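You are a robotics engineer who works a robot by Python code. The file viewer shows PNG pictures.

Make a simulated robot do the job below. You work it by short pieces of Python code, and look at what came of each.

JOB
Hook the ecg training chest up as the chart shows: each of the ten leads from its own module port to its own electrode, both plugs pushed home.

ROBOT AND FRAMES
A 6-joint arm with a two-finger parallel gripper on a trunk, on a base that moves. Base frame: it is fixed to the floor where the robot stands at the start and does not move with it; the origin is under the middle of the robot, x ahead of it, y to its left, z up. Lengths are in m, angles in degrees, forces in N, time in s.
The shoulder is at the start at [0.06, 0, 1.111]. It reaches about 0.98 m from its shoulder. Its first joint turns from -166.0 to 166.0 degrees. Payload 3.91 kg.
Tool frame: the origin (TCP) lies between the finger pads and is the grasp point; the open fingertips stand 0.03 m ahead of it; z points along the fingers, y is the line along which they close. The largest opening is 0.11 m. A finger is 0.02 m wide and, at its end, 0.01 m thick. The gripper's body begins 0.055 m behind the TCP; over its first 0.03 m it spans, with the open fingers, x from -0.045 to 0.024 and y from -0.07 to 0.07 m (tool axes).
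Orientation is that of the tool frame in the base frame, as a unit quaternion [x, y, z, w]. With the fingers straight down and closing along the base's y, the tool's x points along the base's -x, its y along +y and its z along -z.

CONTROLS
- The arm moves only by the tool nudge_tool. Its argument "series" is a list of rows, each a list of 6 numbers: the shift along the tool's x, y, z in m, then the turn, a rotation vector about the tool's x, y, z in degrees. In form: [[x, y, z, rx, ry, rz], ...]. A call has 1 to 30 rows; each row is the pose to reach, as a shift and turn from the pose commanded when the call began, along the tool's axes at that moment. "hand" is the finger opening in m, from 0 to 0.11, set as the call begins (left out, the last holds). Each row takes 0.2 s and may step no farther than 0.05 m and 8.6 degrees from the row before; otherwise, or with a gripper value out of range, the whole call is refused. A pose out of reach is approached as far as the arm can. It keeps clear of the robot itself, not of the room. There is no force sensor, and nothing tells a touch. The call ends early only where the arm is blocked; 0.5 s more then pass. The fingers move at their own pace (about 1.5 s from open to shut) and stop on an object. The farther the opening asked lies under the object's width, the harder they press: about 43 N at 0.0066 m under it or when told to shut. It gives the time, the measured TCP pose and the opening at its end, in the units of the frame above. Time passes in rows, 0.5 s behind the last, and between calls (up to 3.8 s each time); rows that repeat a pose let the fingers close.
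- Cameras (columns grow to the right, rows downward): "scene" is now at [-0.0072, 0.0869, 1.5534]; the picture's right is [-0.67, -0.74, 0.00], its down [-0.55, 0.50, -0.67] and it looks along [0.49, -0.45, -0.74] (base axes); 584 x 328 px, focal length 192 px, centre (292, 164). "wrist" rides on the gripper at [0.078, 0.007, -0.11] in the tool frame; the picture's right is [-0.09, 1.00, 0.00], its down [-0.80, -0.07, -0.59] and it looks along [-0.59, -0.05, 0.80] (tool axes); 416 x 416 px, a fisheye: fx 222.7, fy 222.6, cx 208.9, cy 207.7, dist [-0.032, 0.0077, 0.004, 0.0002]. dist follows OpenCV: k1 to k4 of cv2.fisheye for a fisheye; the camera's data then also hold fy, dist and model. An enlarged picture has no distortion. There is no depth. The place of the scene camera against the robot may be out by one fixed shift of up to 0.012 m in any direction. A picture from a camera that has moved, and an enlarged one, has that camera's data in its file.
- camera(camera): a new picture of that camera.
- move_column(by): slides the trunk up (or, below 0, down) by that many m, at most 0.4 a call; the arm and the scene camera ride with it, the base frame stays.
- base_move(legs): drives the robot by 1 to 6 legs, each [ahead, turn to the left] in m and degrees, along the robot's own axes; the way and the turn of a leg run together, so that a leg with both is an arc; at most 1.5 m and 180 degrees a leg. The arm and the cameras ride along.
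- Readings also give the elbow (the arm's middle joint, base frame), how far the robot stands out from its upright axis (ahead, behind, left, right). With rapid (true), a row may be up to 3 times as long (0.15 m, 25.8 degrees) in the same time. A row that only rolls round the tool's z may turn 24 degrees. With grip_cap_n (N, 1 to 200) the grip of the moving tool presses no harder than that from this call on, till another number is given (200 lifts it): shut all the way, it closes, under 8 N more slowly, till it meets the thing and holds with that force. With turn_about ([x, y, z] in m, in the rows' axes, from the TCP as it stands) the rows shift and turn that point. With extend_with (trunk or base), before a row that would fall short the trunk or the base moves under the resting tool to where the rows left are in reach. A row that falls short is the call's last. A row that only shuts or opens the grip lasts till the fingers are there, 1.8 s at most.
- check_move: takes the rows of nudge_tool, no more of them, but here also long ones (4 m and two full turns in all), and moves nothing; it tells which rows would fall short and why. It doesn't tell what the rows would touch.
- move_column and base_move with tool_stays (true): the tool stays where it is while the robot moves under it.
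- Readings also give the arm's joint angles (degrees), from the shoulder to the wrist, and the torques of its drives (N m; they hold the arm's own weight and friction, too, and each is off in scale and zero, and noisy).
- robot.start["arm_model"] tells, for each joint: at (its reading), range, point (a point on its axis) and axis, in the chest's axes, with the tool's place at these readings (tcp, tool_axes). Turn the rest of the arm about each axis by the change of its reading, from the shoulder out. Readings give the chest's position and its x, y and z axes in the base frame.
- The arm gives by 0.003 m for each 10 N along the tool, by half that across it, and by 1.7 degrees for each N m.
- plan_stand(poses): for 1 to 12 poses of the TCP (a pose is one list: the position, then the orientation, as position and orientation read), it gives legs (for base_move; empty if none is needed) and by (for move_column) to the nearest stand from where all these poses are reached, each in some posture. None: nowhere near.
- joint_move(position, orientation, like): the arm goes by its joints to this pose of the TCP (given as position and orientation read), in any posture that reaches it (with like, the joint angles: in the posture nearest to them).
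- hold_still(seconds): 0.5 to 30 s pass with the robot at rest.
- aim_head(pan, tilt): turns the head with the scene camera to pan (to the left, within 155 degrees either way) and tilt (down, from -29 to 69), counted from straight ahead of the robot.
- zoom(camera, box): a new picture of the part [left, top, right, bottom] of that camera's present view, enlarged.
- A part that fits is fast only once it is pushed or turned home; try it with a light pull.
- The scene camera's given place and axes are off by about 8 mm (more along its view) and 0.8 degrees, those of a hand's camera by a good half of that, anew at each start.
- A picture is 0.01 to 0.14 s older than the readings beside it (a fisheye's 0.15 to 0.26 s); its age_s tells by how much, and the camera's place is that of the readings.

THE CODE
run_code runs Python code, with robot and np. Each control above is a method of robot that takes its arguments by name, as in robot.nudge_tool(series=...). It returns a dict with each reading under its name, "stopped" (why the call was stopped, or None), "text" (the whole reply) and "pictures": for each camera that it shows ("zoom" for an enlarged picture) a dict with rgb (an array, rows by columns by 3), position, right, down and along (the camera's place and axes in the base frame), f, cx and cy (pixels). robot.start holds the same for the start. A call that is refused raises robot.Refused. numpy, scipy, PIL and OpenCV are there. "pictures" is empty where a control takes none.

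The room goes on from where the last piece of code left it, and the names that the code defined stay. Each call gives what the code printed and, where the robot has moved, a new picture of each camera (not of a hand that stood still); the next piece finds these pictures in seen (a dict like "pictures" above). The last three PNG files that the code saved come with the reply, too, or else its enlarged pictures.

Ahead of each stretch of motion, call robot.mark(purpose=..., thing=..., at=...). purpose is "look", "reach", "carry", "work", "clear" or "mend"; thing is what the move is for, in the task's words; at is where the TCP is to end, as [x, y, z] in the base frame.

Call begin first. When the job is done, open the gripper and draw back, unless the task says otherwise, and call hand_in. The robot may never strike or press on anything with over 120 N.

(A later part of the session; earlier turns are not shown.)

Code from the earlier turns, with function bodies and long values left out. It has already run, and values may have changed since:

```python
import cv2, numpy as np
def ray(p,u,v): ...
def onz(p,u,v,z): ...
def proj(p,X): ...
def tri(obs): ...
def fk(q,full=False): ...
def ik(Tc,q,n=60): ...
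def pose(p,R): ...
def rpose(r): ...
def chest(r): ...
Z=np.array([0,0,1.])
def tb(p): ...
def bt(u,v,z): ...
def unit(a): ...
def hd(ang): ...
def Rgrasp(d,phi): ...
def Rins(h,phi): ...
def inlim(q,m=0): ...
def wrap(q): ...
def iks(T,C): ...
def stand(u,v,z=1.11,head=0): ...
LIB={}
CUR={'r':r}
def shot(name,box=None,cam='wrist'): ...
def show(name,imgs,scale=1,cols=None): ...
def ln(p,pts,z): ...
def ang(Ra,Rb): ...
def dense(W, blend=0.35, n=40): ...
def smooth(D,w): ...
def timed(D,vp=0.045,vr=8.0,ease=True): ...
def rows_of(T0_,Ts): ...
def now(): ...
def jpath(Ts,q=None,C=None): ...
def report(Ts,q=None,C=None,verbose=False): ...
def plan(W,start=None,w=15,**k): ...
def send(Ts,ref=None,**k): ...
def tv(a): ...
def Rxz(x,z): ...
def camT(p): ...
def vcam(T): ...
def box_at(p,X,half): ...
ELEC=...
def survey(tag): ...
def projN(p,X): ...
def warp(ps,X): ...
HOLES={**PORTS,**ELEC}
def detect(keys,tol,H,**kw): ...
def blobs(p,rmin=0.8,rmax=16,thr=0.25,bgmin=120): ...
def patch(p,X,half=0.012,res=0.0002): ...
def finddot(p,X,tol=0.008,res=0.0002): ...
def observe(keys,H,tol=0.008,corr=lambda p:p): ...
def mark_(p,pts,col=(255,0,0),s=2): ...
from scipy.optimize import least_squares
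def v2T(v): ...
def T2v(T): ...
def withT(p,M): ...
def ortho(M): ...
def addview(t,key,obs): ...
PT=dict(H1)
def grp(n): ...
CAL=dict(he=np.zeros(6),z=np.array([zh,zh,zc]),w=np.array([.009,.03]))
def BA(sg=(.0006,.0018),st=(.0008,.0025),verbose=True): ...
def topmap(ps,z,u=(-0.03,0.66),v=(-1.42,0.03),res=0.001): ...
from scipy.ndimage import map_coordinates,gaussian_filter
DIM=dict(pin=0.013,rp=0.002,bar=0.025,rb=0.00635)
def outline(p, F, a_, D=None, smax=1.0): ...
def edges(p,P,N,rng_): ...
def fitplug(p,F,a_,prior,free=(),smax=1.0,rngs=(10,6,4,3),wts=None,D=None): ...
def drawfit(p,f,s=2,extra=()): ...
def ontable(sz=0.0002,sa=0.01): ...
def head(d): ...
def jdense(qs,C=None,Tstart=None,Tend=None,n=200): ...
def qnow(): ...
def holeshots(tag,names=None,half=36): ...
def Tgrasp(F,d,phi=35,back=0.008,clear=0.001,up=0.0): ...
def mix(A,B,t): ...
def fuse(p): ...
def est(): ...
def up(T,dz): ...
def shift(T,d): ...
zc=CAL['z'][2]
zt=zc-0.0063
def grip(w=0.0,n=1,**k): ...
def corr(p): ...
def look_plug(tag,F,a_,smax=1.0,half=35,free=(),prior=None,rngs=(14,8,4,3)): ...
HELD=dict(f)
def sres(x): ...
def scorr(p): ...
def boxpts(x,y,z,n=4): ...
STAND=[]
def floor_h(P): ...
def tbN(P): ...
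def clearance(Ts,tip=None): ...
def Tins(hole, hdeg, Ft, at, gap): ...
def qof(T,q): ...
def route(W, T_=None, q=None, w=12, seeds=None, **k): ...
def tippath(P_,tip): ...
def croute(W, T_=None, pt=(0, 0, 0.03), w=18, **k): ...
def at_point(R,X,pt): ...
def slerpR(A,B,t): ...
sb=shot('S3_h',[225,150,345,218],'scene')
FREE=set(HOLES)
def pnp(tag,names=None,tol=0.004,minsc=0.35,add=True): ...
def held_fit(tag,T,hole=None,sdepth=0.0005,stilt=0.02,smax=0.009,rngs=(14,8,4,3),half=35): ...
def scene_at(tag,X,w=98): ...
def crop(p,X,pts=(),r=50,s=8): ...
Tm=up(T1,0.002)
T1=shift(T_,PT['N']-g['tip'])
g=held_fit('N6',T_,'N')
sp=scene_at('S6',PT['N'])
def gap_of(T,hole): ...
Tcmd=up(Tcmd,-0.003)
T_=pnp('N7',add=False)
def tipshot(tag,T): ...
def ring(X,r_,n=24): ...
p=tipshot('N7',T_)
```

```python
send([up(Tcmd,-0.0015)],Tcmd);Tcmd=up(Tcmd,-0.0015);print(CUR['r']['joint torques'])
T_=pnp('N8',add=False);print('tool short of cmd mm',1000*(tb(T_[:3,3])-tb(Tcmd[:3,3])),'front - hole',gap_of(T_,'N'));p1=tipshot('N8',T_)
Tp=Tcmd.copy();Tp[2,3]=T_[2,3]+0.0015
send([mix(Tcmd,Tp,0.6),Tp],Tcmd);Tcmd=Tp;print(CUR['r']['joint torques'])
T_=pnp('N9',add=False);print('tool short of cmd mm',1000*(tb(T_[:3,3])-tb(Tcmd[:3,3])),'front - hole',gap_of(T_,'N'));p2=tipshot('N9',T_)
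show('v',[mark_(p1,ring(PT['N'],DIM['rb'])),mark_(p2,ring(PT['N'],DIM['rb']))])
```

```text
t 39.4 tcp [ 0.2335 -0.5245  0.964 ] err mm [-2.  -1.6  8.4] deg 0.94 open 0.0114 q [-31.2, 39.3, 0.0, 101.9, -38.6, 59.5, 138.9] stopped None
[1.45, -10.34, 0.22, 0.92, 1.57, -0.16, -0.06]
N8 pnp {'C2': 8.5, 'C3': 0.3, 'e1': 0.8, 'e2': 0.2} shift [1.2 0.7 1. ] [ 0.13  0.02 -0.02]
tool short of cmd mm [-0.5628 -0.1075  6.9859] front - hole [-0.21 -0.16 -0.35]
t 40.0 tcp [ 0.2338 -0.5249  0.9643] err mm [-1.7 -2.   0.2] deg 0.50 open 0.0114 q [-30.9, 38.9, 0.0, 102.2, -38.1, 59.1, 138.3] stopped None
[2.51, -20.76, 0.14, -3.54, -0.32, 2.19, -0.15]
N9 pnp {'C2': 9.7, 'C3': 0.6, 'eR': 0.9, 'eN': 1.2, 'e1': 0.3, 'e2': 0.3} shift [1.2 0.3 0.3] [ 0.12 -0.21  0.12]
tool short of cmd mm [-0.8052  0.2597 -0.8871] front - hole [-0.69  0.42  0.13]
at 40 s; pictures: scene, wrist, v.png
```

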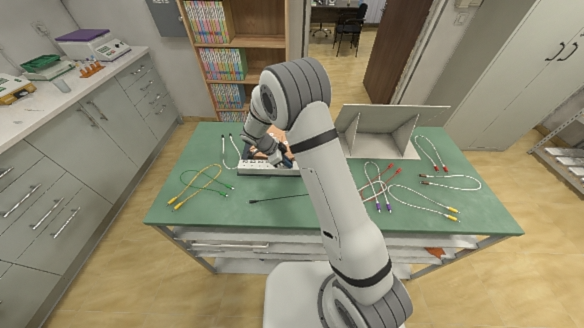

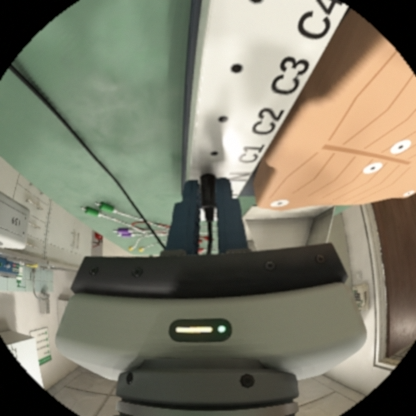

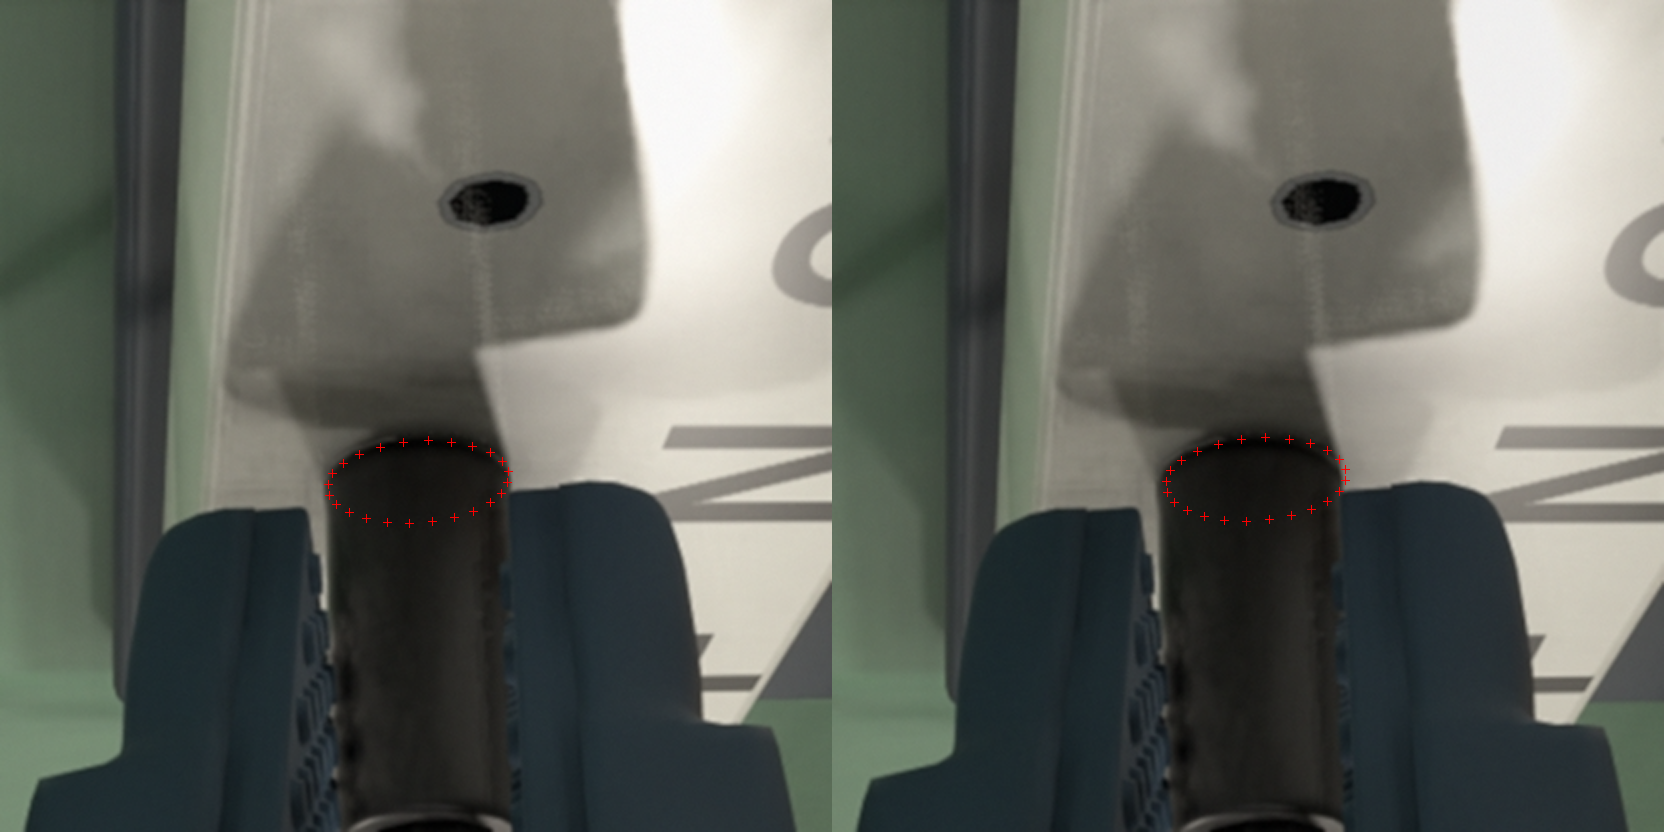

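```python
STAND.append('N')
def scene_plug(tag,F,a_,rngs=(8,5,3,2)):
    p=scene_at(tag,F);f=fitplug(p,F,a_,ontable(),rngs=rngs,wts=dict(b=1,p=.02,f=.8,r=.6,t=.1));f['p']=p
    print(tag,tb(f['F']),'head %.1f'%head(f['a']),'rms %.2f'%f['rms']);return f
def fcrop(f,r=50,s=6):
    p=f['p'];c=np.clip(np.round(proj(p,f['F']-0.01*f['a'])).astype(int),r,np.array(p['rgb'].shape[1::-1])-r);q=dict(p);q['rgb']=p['rgb'][c[1]-r:c[1]+r,c[0]-r:c[0]+r];q['cx']-=c[0]-r;q['cy']-=c[1]-r
    return drawfit(q,f,s)
p=scorr(sb);A_=onz(p,104,253,zc);B_=onz(p,152,249,zc);d_=unit(A_-B_)
fb=scene_plug('S7',A_-0.0139*d_,d_);show('v',[fcrop(fb)])
Tg=Tgrasp(fb['F'],fb['a']);Tr=shift(Tcmd,-0.04*Tcmd[:3,2])
W=[Tr,at_point(slerpR(Tcmd,Tg,0.5),bt(0.14,-0.44,1.01),[0,0,.03]),up(Tg,0.06),up(Tg,0.02)]
P_,_=croute(W,Tcmd);report(P_);print(clearance(P_,[0,0,.03]));tippath(P_,[0,0,.03])
```

```text
S7 [ 0.0878 -0.3799  0.8856] head 98.3 rms 0.23
14 rows; lim ok True ikerr 0.0000 maxstep [ 2  6  0  3 16  6 16] end [-16  39   0 131  92  54  13]
{'body': (40, 13), 'shell': (71, 13), 'cam': (79, 0), 'wrist': (78, 13), 'tip': (28, 13)}
[ 0.2362 -0.5274  0.9575] [ 0.2191 -0.5048  0.9784] [ 0.2027 -0.4913  0.985 ] [ 0.1862 -0.4778  0.9916] [ 0.1697 -0.4643  0.9981] [ 0.1533 -0.4509  1.0046] [ 0.1394 -0.4391  1.0053] [ 0.1295 -0.4299  0.997 ] [ 0.1206 -0.4215  0.9861] [ 0.1118 -0.413   0.9752] [ 0.103  -0.4046  0.9643] [ 0.0942 -0.3962  0.951 ] [ 0.0895 -0.3916  0.9229] [ 0.0895 -0.3916  0.9075]
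at 40 s; pictures: v.png
```

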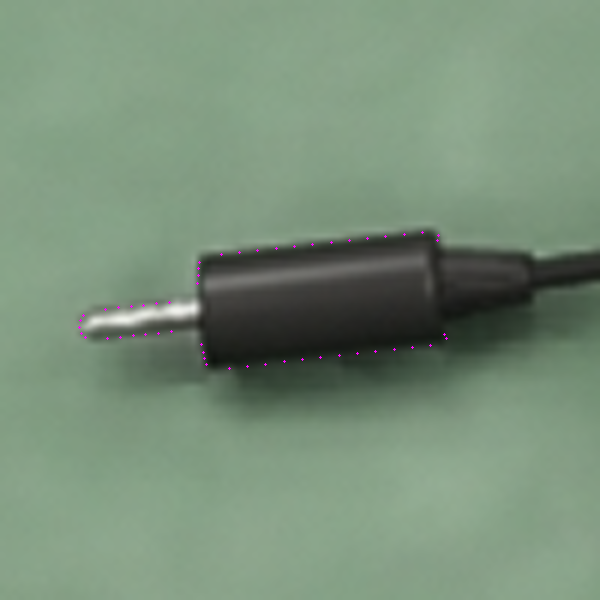

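```python
LOG=[]
def release(Tc,thing,w=0.026,back=0.045,upw=0.0):
    Tr=up(shift(Tc,-back*Tc[:3,2]),upw);robot.mark(purpose='clear',thing=thing,at=Tr[:3,3].tolist())
    send([Tc,mix(Tc,Tr,0.35),mix(Tc,Tr,0.8),Tr],Tc,hand=w);return Tr
Tr=release(Tcmd,'black lead (N), plug in port N')
pz=shot('N10_z',box_at(corr(shot('N10')),PT['N']+0.02*Z,60))
W=[at_point(slerpR(Tr,Tg,0.5),bt(0.14,-0.44,1.0),[0,0,.03]),up(Tg,0.06),up(Tg,0.02)]
P_,T_=croute(W);report(P_)
robot.mark(purpose='reach',thing='black lead (N), second plug',at=Tg[:3,3].tolist())
send(P_,T_,hand=0.03)
f=look_plug('N11',fb['F'],fb['a']);show('v',[cv2.resize(pz['rgb'],None,fx=2,fy=2),drawfit(f['p'],f)])
```

```text
t 41.7 tcp [ 0.2277 -0.5012  1.0022] err mm [-3.1 -3.5  1.1] deg 0.08 open 0.0262 q [-33.2, 36.4, 0.0, 99.3, -35.0, 64.8, 136.0] stopped None
14 rows; lim ok True ikerr 0.0000 maxstep [ 2  6  0  3 15  6 16] end [-17  39   0 131  92  54  13]
t 45.0 tcp [ 0.0921 -0.4133  0.9257] err mm [-0.9  2.6  1. ] deg 0.27 open 0.0304 q [-17.0, 38.4, 0.0, 130.8, 92.2, 53.7, 13.2] stopped None
N11 F [ 0.0884 -0.3806  0.8857] head 99.6 az -0.167 rms 0.75 {} in tool [-13.8454   0.0008  50.7914] [ 0.4303 -0.0175  0.9025] corner 22.5
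at 45 s; pictures: scene, wrist, v.png
```

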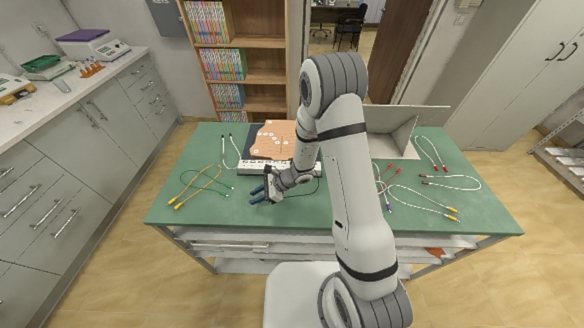

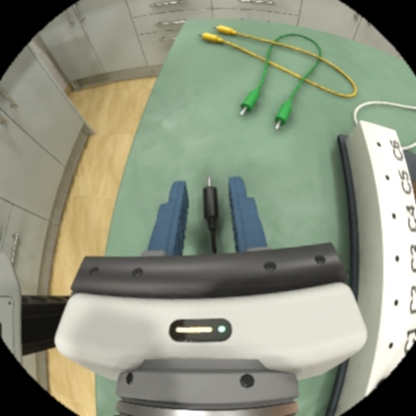

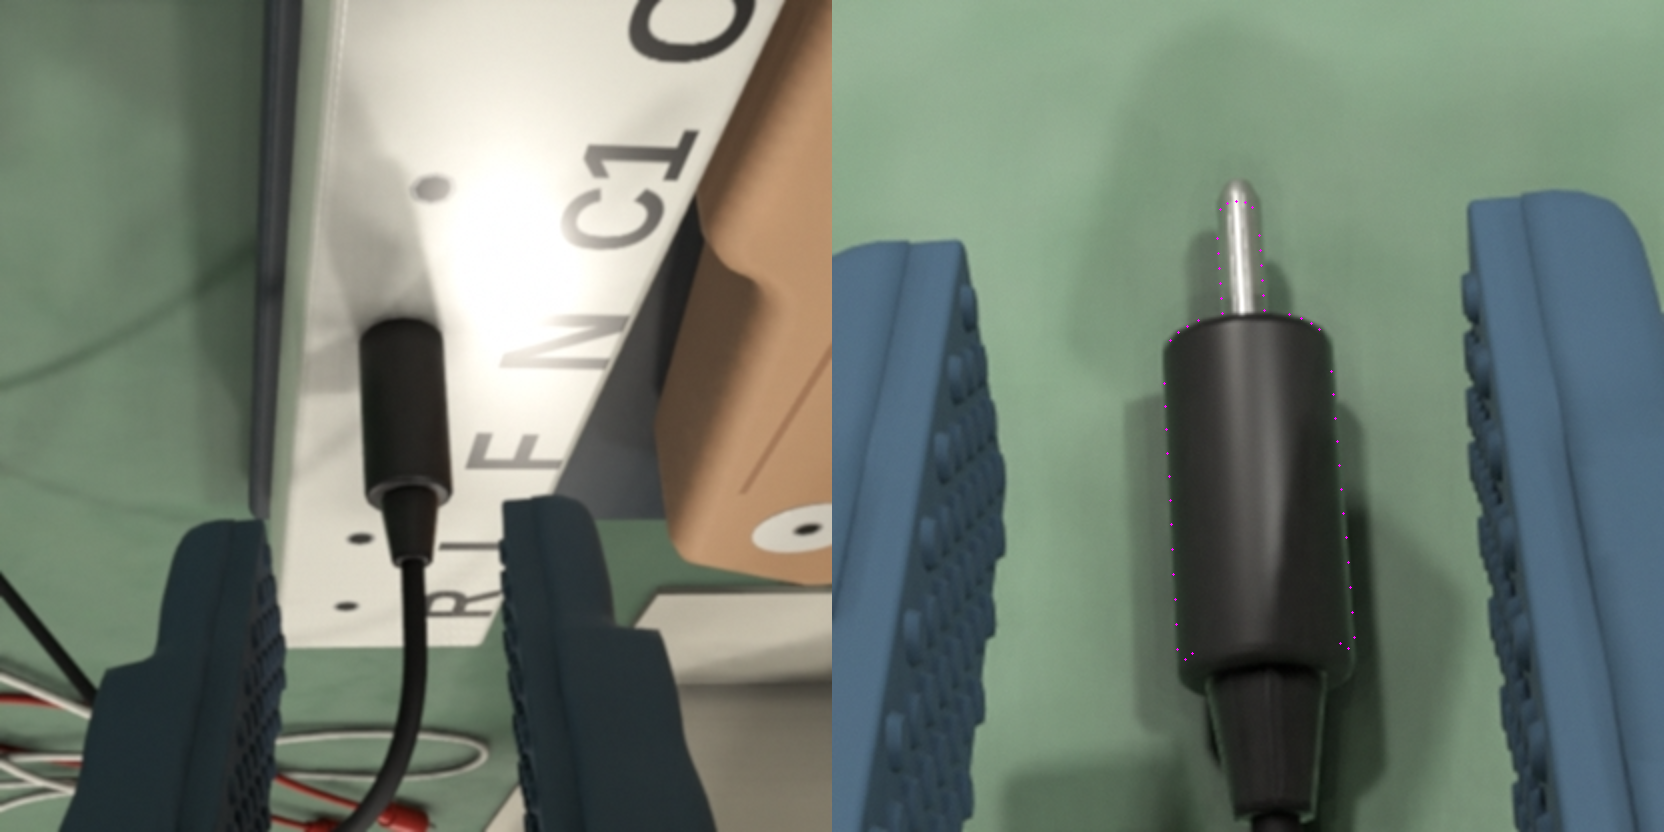

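```python
def fitplug(p,F,a_,prior,free=(),smax=1.0,rngs=(10,6,4,3),wts=None,D=None):
    D=dict(D or DIM);F=np.array(F,float);a_=unit(a_);wts=wts or dict(b=1,p=.05,f=.8,r=.1,t=.1)
    for rg in rngs:
        P,N,G=outline(p,F,a_,D,smax);E,n,st=edges(p,P,N,rg);w=np.array([wts[g] for g in G])*np.clip(st/8,0,1)
        b1=unit(np.cross(a_,[.3,.5,.8]));b2=np.cross(a_,b1);cs=max(1.5,rg/2)
        def un(x):
            D2=dict(D)
            for k,y in zip(free,x[5:]):D2[k]=D[k]+y
            return F+x[:3],unit(a_+x[3]*b1+x[4]*b2),D2
        def res(x):
            F2,a2,D2=un(x);e=((projN(p,outline(p,F2,a2,D2,smax)[0])-E)*n).sum(1)/0.8
            return np.r_[w*np.sign(e)*cs*np.sqrt(np.log1p((e/cs)**2)),prior(F2,a2)]
        s=least_squares(res,np.zeros(5+len(free)),x_scale=np.r_[[1e-3]*3,[.02]*2,[1e-3]*len(free)])
        F,a_,D=un(s.x)
    e=((projN(p,outline(p,F,a_,D,smax)[0])-E)*n).sum(1)
    return dict(F=F,a=a_,D=D,E=E,res={str(g):round(float(np.median(e[G==g])),2) for g in set(G)},rms=float(np.median(np.abs(e))),smax=smax)
def look_plug(tag,F,a_,smax=1.0,half=35,free=(),prior=None,rngs=(14,8,4,3),T=None):
    if T is None:T=pnp(tag,add=False)
    M=T@CAL['H'];p=withT(shot(tag+'_z',box_at(withT(LIB[tag],M),np.array(F)-0.006*np.array(a_),half)),M)
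    f=fitplug(p,F,a_,prior or ontable(0.00005,0.002),free=free,smax=smax,rngs=rngs,wts=dict(b=1,p=.02,f=.8,r=.1,t=.1));f['p']=p;f['T']=T
    Ti=np.linalg.inv(T);f['Ft']=(Ti@np.r_[f['F'],1])[:3];f['at']=Ti[:3,:3]@f['a']
    print(tag,'F',tb(f['F']),'head %.1f'%head(f['a']),'az %.3f'%f['a'][2],'rms %.2f'%f['rms'],f['res'],{k:round(f['D'][k]*1000,2) for k in free},'in tool',f['Ft']*1000,f['at'],'corner %.1f'%(1000*((T@[-0.0095,0,0.029,1])[2]-zt)))
    return f
f=look_plug('N11',fb['F'],fb['a'])
def take(tag,f,phi=35,T=None,**k):
    global HELD
    Tg=Tgrasp(f['F'],f['a'],phi,clear=0.0012,**k) if T is None else T
    send(plan([Tg],f['T'],vp=0.012),f['T']);grip(0.0)
    g=look_plug(tag,f['F'],f['a'],smax=0.008);HELD=dict(g);return g
if f['rms']<1 and np.linalg.norm(f['F']-fb['F'])<0.004:
    g=take('N12',f);show('v',[drawfit(f['p'],f),drawfit(g['p'],g)])
```

```text
N11 pnp {'C1': 0.3, 'C2': 0.2, 'C3': 0.0, 'C4': 0.1, 'C5': 0.2, 'C6': 0.1} shift [ 0.  -0.7  0. ] [-0.01  0.    0.01]
N11 F [ 0.0876 -0.38    0.8856] head 99.0 az -0.000 rms 0.71 {'t': 2.45, 'f': 0.01, 'b': -0.36, 'r': 2.53, 'p': -0.45} {} in tool [-13.5046  -0.0225  51.471 ] [ 0.5749 -0.008   0.8182] corner 22.5
t 45.9 tcp [ 0.0916 -0.416   0.9048] err mm [-1.8 -0.1 -0.1] deg 0.38 open 0.0303 q [-16.7, 41.8, 0.0, 130.1, 93.7, 54.1, 10.0] stopped None
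t 46.7 open 0.0116 tcp [ 0.0915 -0.4166  0.9047] None
N12 pnp {'C4': 0.2, 'C5': 0.1, 'C6': 0.2} shift [-0.6  0.2 -0.8] [-0.05 -0.    0.04]
N12 F [ 0.0877 -0.3798  0.8856] head 98.7 az -0.000 rms 0.47 {'p': -0.22, 'f': -0.04, 'b': -0.58, 't': 0.06} {} in tool [ 4.9583 -0.156  41.4675] [ 0.5692 -0.002   0.8222] corner 1.5
at 47 s; pictures: scene, wrist, v.png
```

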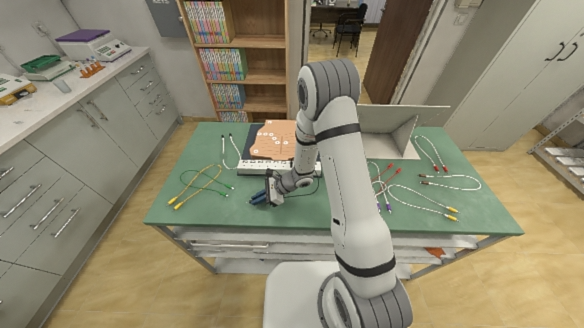

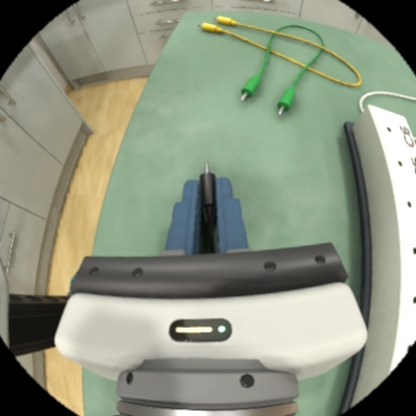

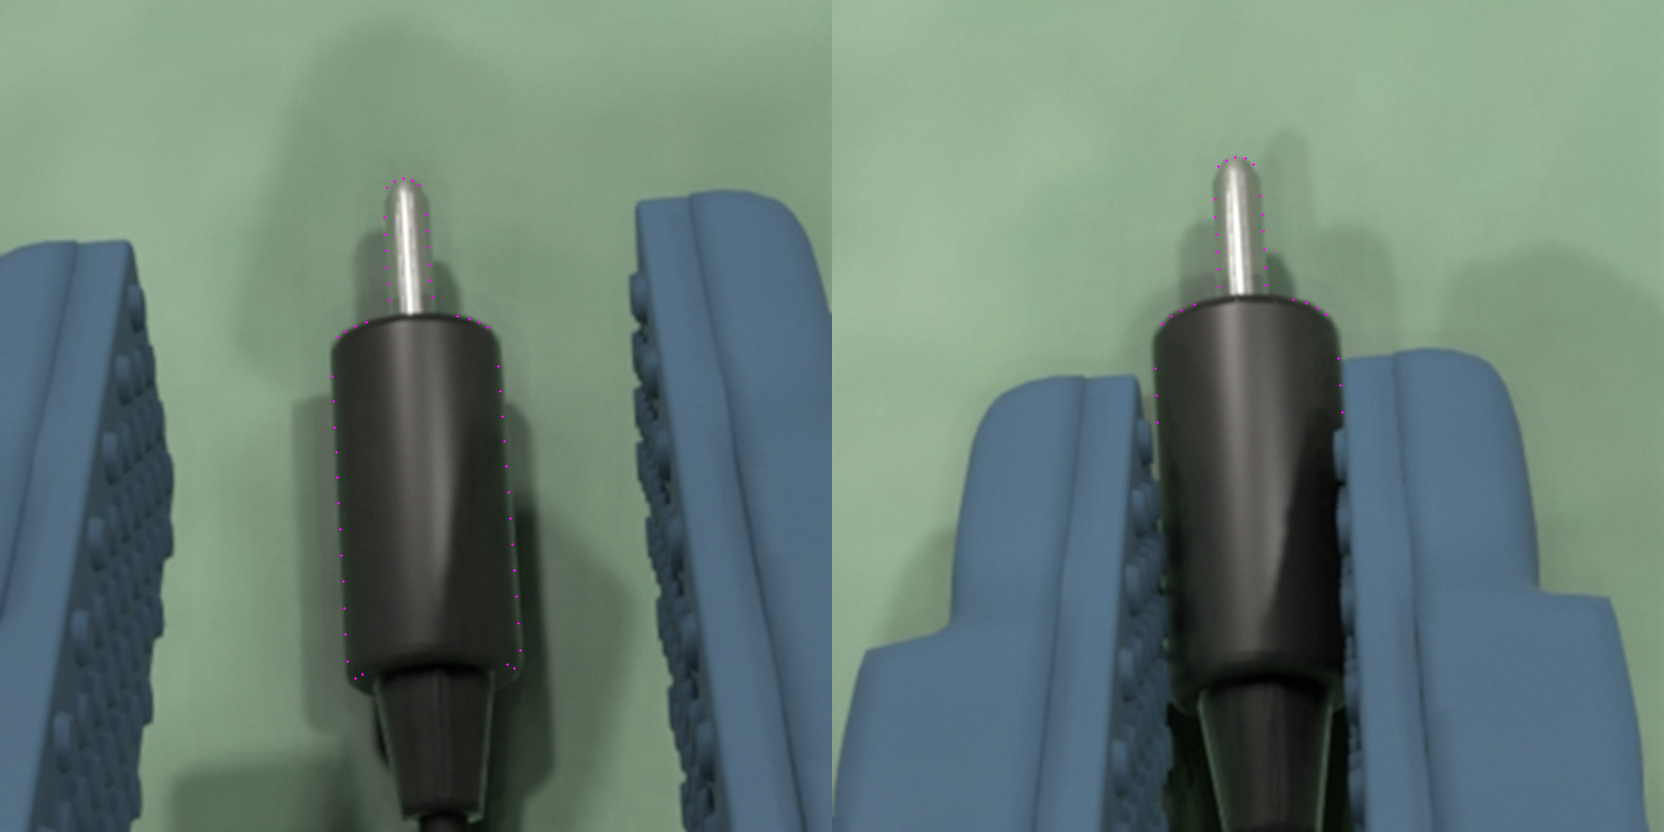

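```python
def tipt(): return HELD['Ft']+DIM['pin']*HELD['at']
def via(R,u,v,z): return at_point(R[:3,:3],bt(u,v,z),HELD['Ft'])
T_=g['T'];Th=Tins(PT['eN'],-15,HELD['Ft'],HELD['at'],0.005);Tu=Tins(PT['eN'],-65,HELD['Ft'],HELD['at'],0.005)
W=[via(slerpR(T_,Tu,0.1),0.09,-0.385,0.93),via(slerpR(T_,Tu,0.65),0.13,-0.52,1.04),via(Tu,0.27,-0.60,1.09),via(Th,0.50,-0.585,1.02),up(Th,0.03),Th]
P_,T_=croute(W,T_,w=25);report(P_,verbose=True);print(clearance(P_,tipt()))
```

```text
21 rows; lim ok True ikerr 0.0000 maxstep [ 2  8  0  8 16  7 14] end [-12  56   0  64 -30  33  51]
[ 0.0943 -0.4171  0.9267] [-17  37   0 130  90  50  16]
[ 0.0981 -0.4266  0.9584] [-19  29   0 130  79  44  28]
[ 0.1029 -0.4407  0.9831] [-19  23   0 129  66  39  41]
[ 0.1083 -0.4574  1.0036] [-20  19   0 128  51  37  55]
[ 0.1135 -0.4738  1.0237] [-21  16   0 126  34  37  70]
[ 0.1186 -0.49    1.0432] [-23  13   0 125  20  39  82]
[ 0.124  -0.5061  1.0621] [-24  11   0 123   7  42  93]
[ 0.1368 -0.5217  1.0789] [-25  11   0 120  -4  47 100]
[ 0.1604 -0.5366  1.0928] [-25  12   0 116 -14  51 105]
[ 0.1925 -0.551   1.1043] [-25  15   0 111 -23  55 108]
[ 0.2253 -0.5656  1.1152] [-25  18   0 107 -31  59 110]
[ 0.2654 -0.5778  1.12  ] [-24  22   0 102 -38  61 109]
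[ 0.305  -0.5811  1.1129] [-22  25   0  99 -42  57 103]
[ 0.3391 -0.5804  1.1019] [-21  28   0  96 -43  51  96]
[ 0.3733 -0.58    1.0909] [-19  31   0  93 -43  46  88]
[ 0.4078 -0.5798  1.08  ] [-17  34   0  89 -42  41  78]
[ 0.4429 -0.5797  1.0688] [-15  38   0  84 -38  36  67]
[ 0.4825 -0.5768  1.0508] [-13  43   0  77 -33  33  55]
[ 0.5163 -0.5706  1.0238] [-12  50   0  69 -30  33  50]
[ 0.5356 -0.5655  0.9981] [-12  55   0  64 -29  34  49]
[ 0.5357 -0.5655  0.9827] [-12  56   0  64 -30  33  51]
{'body': (46, 0), 'shell': (78, 0), 'cam': (80, 20), 'wrist': (87, 0), 'tip': (5, 20)}
at 47 s; pictures: none, as the robot has not moved
```

```python
robot.mark(purpose='carry',thing='black lead (N), second plug to electrode N',at=Th[:3,3].tolist())
send(P_,T_)
def hover(tag,hole,**k):
    T=pnp(tag);g=held_fit(tag,T,hole,**k);sp=scene_at('S'+tag,PT[hole])
    show('v',[drawfit(g['p'],g,extra=[PT[hole]]),crop(sp,PT[hole],[PT[hole],g['tip']],52)]);return g
g=hover('N13','eN')
def overview(tag='ov',box=(215,95,375,215)):
    p=shot(tag,box,'scene');show('v2',[p],2);return scorr(p)
overview();
```

```text
t 51.4 tcp [ 0.5364 -0.5629  0.9811] err mm [ 0.8  2.6 -1.6] deg 0.29 open 0.0116 q [-12.6, 56.0, 0.0, 64.1, -31.2, 32.5, 51.4] stopped None
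N13 pnp {'eN': 0.1, 'eF': 0.4} shift [ 0.1 -0.8  0.4] [ 0.05 -0.01 -0.03]
N13 in tool [ 7.9343 -0.1732 42.6459] [0.5842 0.0024 0.8116] was [ 4.9583 -0.156  41.4675] rms 0.52 {'p': -0.46, 'f': -0.04, 'b': -0.48, 't': -1.74}
   tip - hole mm (u,v,z) [-1.05  1.36  1.17] lean deg (u,v) [-0.8  0.2]
at 51 s; pictures: scene, wrist, v.png, v2.png
```

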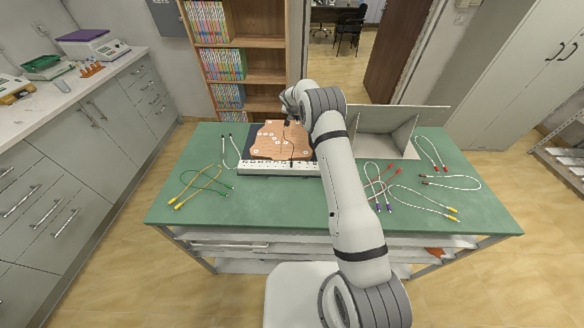

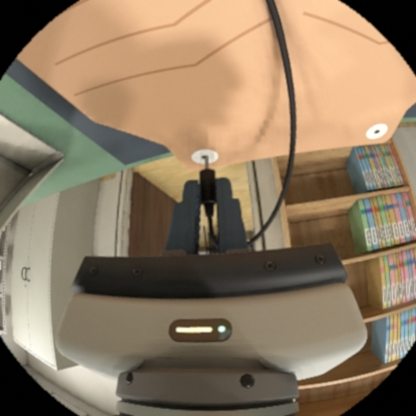

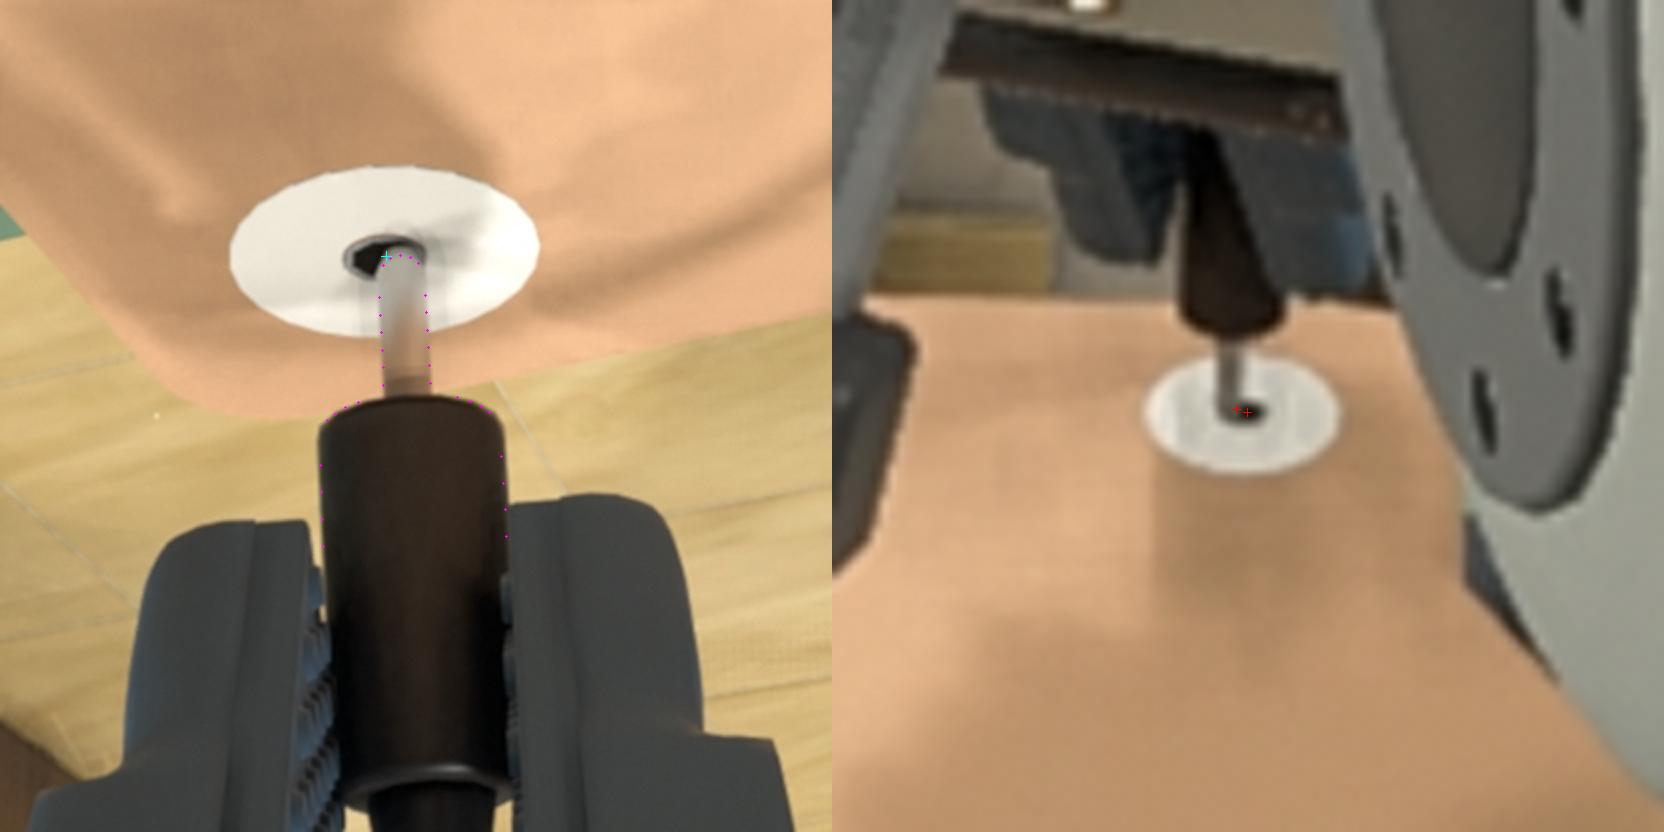

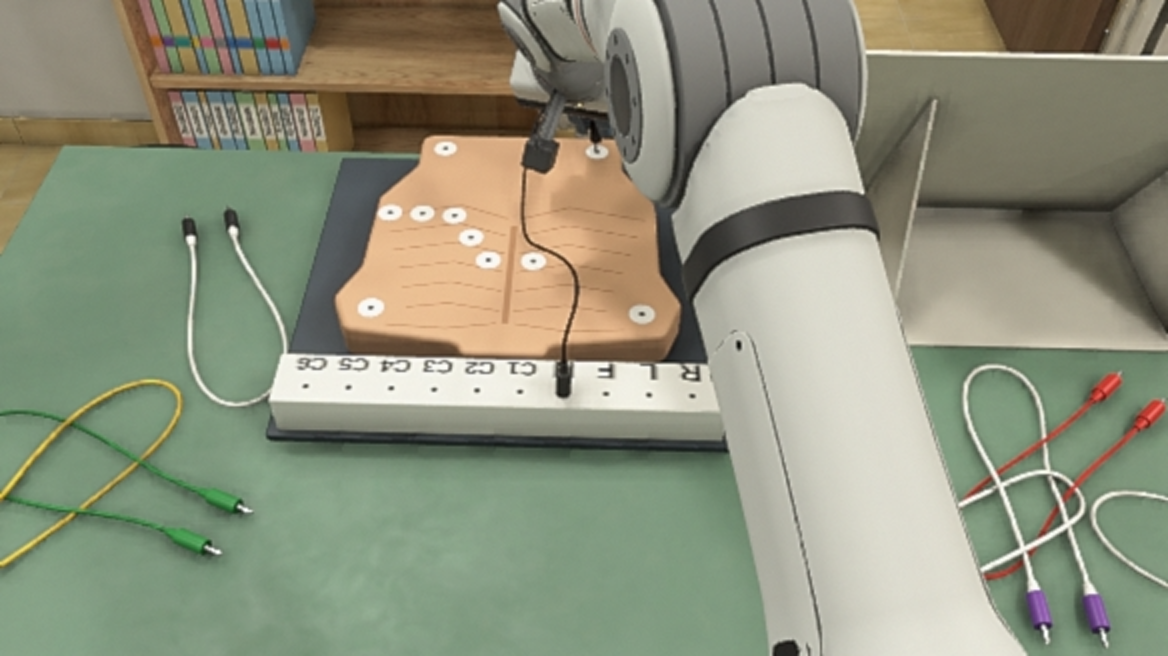

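```python
HELD.update(Ft=g['Ft'],at=unit(g['at']*[1,0.3,1]))
T_=g['T'];T1=shift(T_,PT['eN']+0.0025*Z-g['tip']+tv([0,-0.0002,0]))
send([mix(up(T_,0.001),T1,0.4),T1],T_)
g=hover('N14','eN',sdepth=0.001)
```

```text
t 52.0 tcp [ 0.537  -0.5643  0.9813] err mm [-0.5  1.7 -1.5] deg 0.17 open 0.0116 q [-12.5, 56.1, 0.0, 63.8, -30.8, 32.7, 51.0] stopped None
N14 pnp {'eF': 0.4} shift [ 1.4 -0.1  0.5] [ 0.04  0.01 -0.11]
N14 in tool [ 8.3386 -0.1342 41.9182] [0.5972 0.0037 0.8021] was [ 7.9343 -0.1732 42.6459] rms 0.46 {'p': -0.45, 'f': 0.14, 'b': -0.28, 't': -1.41}
   tip - hole mm (u,v,z) [-1.85  1.59  1.3 ] lean deg (u,v) [-1.8  0.5]
at 52 s; pictures: scene, wrist, v.png
```

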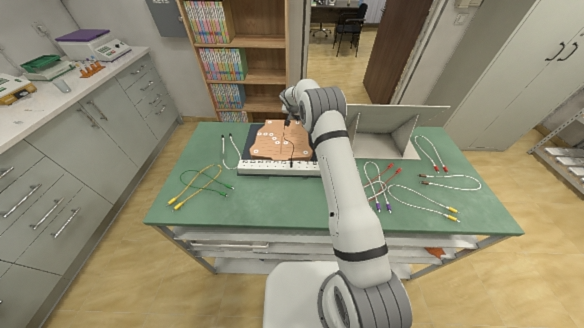

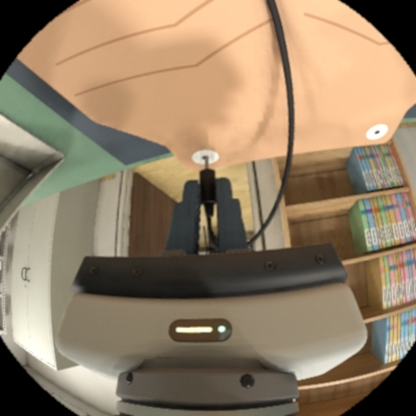

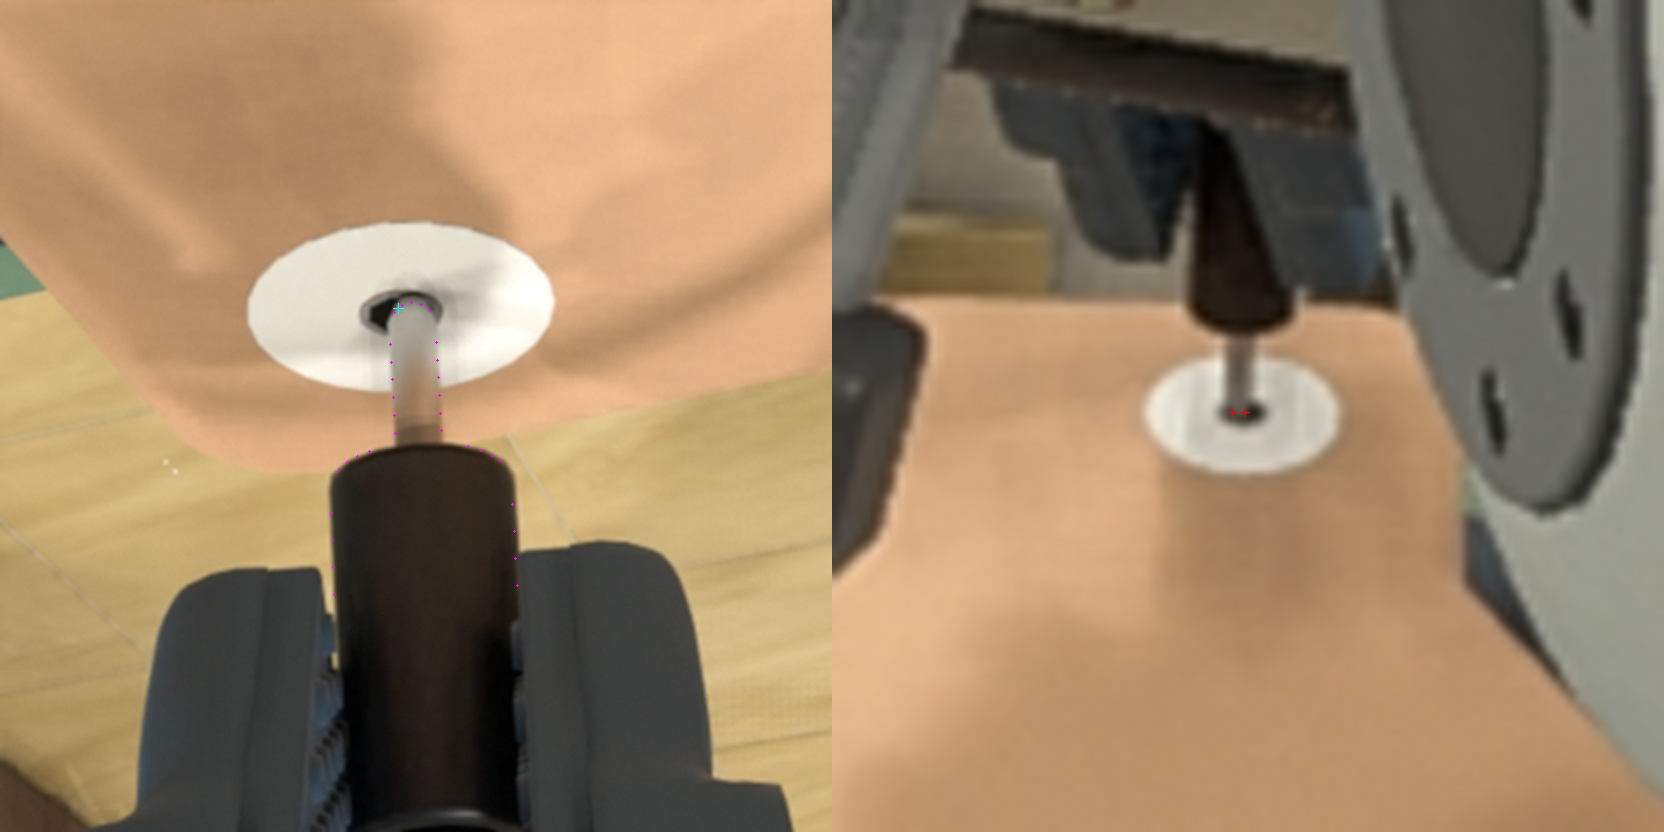

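```python
T_=g['T'];HELD.update(Ft=(HELD['Ft']+g['Ft'])/2)
robot.mark(purpose='work',thing='black lead (N), push plug home in electrode N',at=up(T_,-0.0145)[:3,3].tolist())
T1=shift(T_,tv([0.0005,-0.0009,0]));Tcmd=up(T1,-0.007)
send([T1,up(T1,-0.003),Tcmd],T_)
FREE.discard('eN')
T2=pnp('N15',add=False);print('tool short of cmd mm',1000*(tb(T2[:3,3])-tb(Tcmd[:3,3])),'front - hole',gap_of(T2,'eN'),CUR['r']['joint torques']);p=tipshot('N15',T2)
sp=scene_at('S15',PT['eN']);show('v',[mark_(p,ring(PT['eN'],0.011)),crop(sp,PT['eN'],[],52)])
```

```text
t 52.9 tcp [ 0.5382 -0.5664  0.9777] err mm [ 1.  -1.   3.4] deg 0.28 open 0.0116 q [-12.4, 56.5, 0.0, 63.9, -31.1, 32.1, 51.2] stopped None
N15 pnp {'eF': 0.1} shift [-0.1 -0.1  0.1] [ 0.01 -0.    0.  ]
tool short of cmd mm [ 1.0415 -0.5392  3.4811] front - hole [ 0.58  0.03 11.51] [2.78, -22.73, 0.09, -6.36, -0.48, -0.03, -0.07]
at 53 s; pictures: scene, wrist, v.png
```

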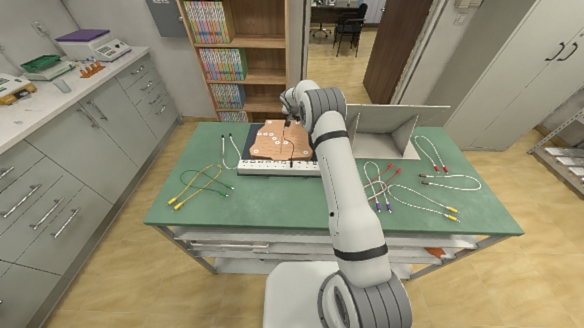

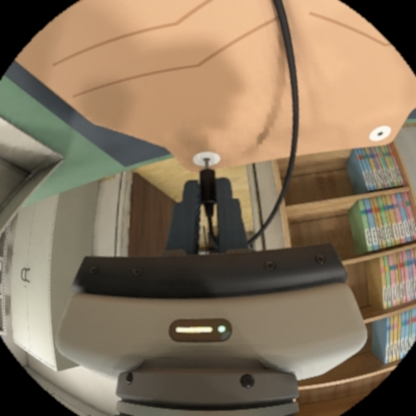

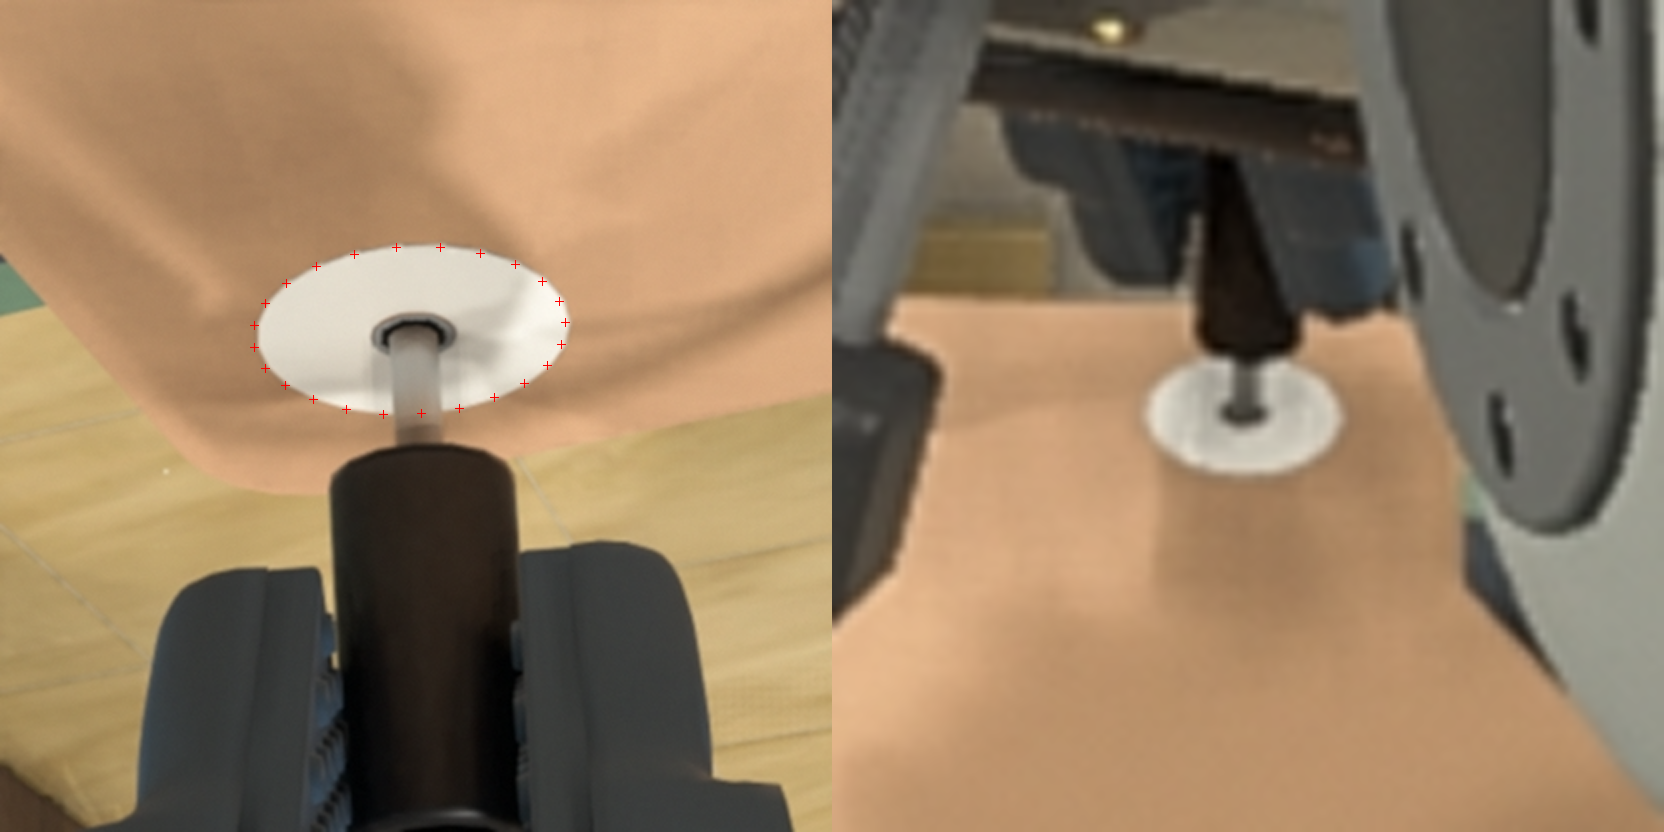

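```python
Tn=up(Tcmd,-0.0165);send([mix(Tcmd,Tn,t) for t in (.25,.5,.75,.9,1)],Tcmd);Tcmd=Tn
def seatcheck(tag,hole):
    T=pnp(tag,add=False);p=tipshot(tag,T);print('   short of cmd mm',np.round(1000*(tb(T[:3,3])-tb(Tcmd[:3,3])),1),'front - hole',gap_of(T,hole),'tq',CUR['r']['joint torques']);return T,p
T_,p1=seatcheck('N16','eN')
show('v',[mark_(p1,ring(PT['eN'],DIM['rb'],12))])
```

```text
t 54.2 tcp [ 0.5368 -0.5649  0.9672] err mm [-0.3  0.5  9.4] deg 0.92 open 0.0116 q [-12.5, 57.2, 0.0, 64.6, -33.6, 30.7, 53.9] stopped None
N16 pnp {'eF': 0.2} shift [-0.5 -0.4  0.3] [ 0.02 -0.01  0.03]
   short of cmd mm [ 0.1  0.2 10. ] front - hole [0.18 0.53 1.8 ] tq [0.7, -16.19, 0.13, -2.12, 0.38, 0.35, -0.06]
at 54 s; pictures: scene, wrist, v.png
```

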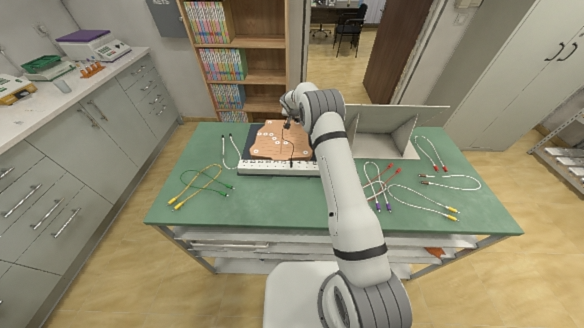

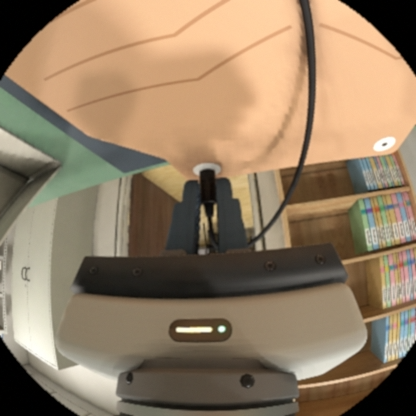

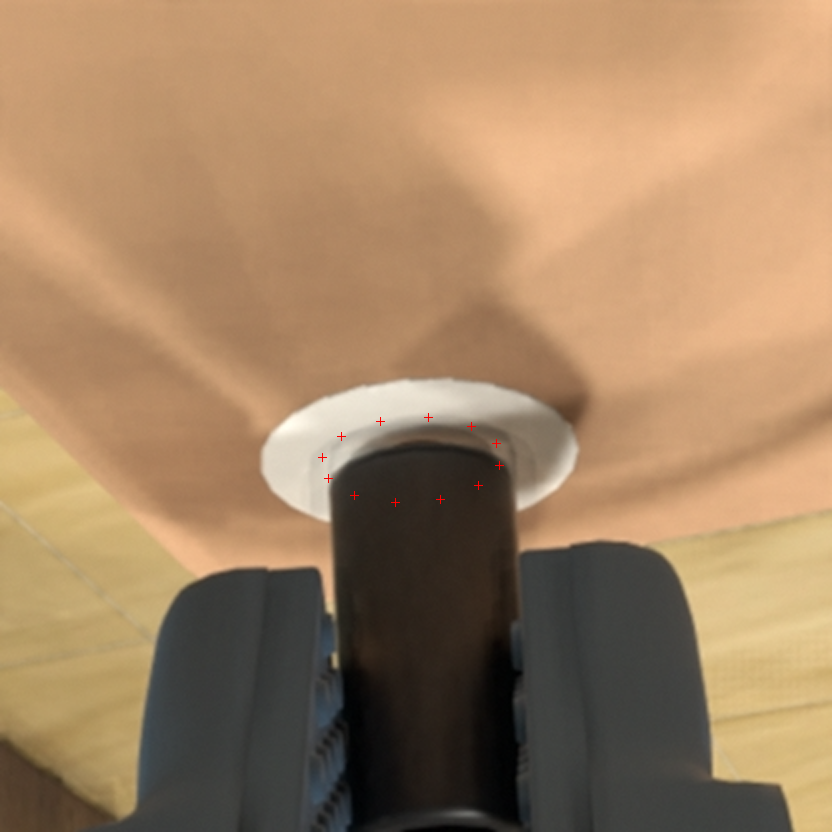

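```python
Tn=up(Tcmd,-0.004);send([mix(Tcmd,Tn,t) for t in (.5,1)],Tcmd);Tcmd=Tn
def disc_pts(p,X,r_=0.011,sr=0.0025):
    # edge of the white disc: falls in the blue channel going outward, skin beyond
    out=[];img=p['rgb'].astype(float);s=np.arange(-sr-.0015,sr+.0015,0.0001)
    for a_ in np.arange(0,360,10):
        e=hd(a_);uv=projN(p,np.array(X)+(r_+s)[:,None]*e)-0.5
        if uv.min()<2 or uv.max()>413:continue
        c=np.array([map_coordinates(img[...,k],[uv[:,1],uv[:,0]],order=1) for k in range(3)]);sat=gaussian_filter((c[0]-c[2])/(c.sum(0)/3+1),2)
        gsl=np.gradient(sat);j=15+gsl[15:-15].argmax();a0,a1=sat[j-14:j-8].mean(),sat[j+8:j+14].mean()
        if not(a0<0.24 and a1>0.3 and c[:,j-14:j-8].mean()>90 and c[0,j+8:j+14].mean()>90):continue
        k=j-8+np.searchsorted(np.maximum.accumulate(sat[j-8:j+9]),(a0+a1)/2);out.append((a_,uv[min(k,len(uv)-1)]+0.5))
    return out
def pnp(tag,names=None,tol=0.004,minsc=0.35,add=True):
    names=[n for n in (names or HOLES) if n in FREE or n in ELEC]
    keys=holeshots(tag,names);o=observe(keys,{n:PT[n] for n in names if n in FREE},tol,corr);o={n:x for n,x in o.items() if x[2]>minsc}
    T0_=fuse(LIB[tag]);dd=[]
    def res(x,o_,dd): 
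        M=T0_@v2T(x)@CAL['H'];r1=np.ravel([(proj(withT(LIB[k],M),PT[n])-uv)/0.7 for n,(k,uv,_,_) in o_.items()]);r2=[]
        for k,n,uvs,angs,nr in dd:
            r2+=list(((projN(withT(LIB[k],M),PT[n]+0.011*np.array([hd(a_) for a_ in angs]))-uvs)*nr).sum(1)/1.5)
        e=np.r_[r1,r2];return np.r_[np.sign(e)*2*np.sqrt(np.log1p((e/2)**2)),x[:3]/.001,x[3:]/.002]
    s=least_squares(res,np.zeros(6),x_scale=1e-3,args=(o,dd))
    M=T0_@v2T(s.x)@CAL['H']
    for n in ELEC:
        if n not in names or np.linalg.norm(PT[n]-M[:3,3])>0.3:continue
        ks=sorted(keys,key=lambda k:np.abs(proj(withT(LIB[k],M),PT[n])-208).max())
        if not ks or np.abs(proj(withT(LIB[ks[0]],M),PT[n])-208).max()>200:continue
        p=withT(LIB[ks[0]],M);pts=disc_pts(p,PT[n])
        if len(pts)>=12:
            angs=np.array([a_ for a_,_ in pts]);tg=projN(p,PT[n]+.011*np.array([hd(a_+1) for a_ in angs]))-projN(p,PT[n]+.011*np.array([hd(a_-1) for a_ in angs]));tg/=np.linalg.norm(tg,axis=1)[:,None]
            dd.append((ks[0],n,np.array([uv for _,uv in pts]),angs,tg[:,::-1]*[1,-1]))
    s=least_squares(res,s.x,x_scale=1e-3,args=(o,dd))
    M=T0_@v2T(s.x)@CAL['H'];e={n:np.linalg.norm(proj(withT(LIB[k],M),PT[n])-uv) for n,(k,uv,_,_) in o.items()};good={n:o[n] for n in o if e[n]<2.2}
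    s=least_squares(res,s.x,x_scale=1e-3,args=(good,dd));r2=s.fun[2*len(good):-6]
    print(tag,'pnp',{n:round(float(x),1) for n,x in e.items()},'discs',{d_[1]:len(d_[3]) for d_ in dd},'med %.2f'%(np.median(np.abs(r2))*1.5 if len(r2) else 0),'shift',np.round(s.x[:3]*1000,1),np.round(np.degrees(s.x[3:]),2))
    return T0_@v2T(s.x)
T_,p1=seatcheck('N17','eN')
show('v',[mark_(p1,ring(PT['eN'],DIM['rb'],12)+ring(PT['eN'],0.011,12))])
```

```text
t 54.8 tcp [ 0.5366 -0.5648  0.967 ] err mm [-0.6  0.6 13.2] deg 1.30 open 0.0116 q [-12.6, 57.2, 0.0, 64.8, -34.4, 30.3, 54.7] stopped None
N17 pnp {'eF': 0.4} discs {'eN': 21, 'eF': 36} med 0.36 shift [ 0.6 -1.1  0.6] [ 0.02  0.07 -0.03]
   short of cmd mm [-0.5 -0.  13.1] front - hole [-0.23  0.24  0.99] tq [0.2, -11.11, 0.0, 0.61, 0.79, 0.55, -0.06]
at 55 s; pictures: scene, wrist, v.png
```

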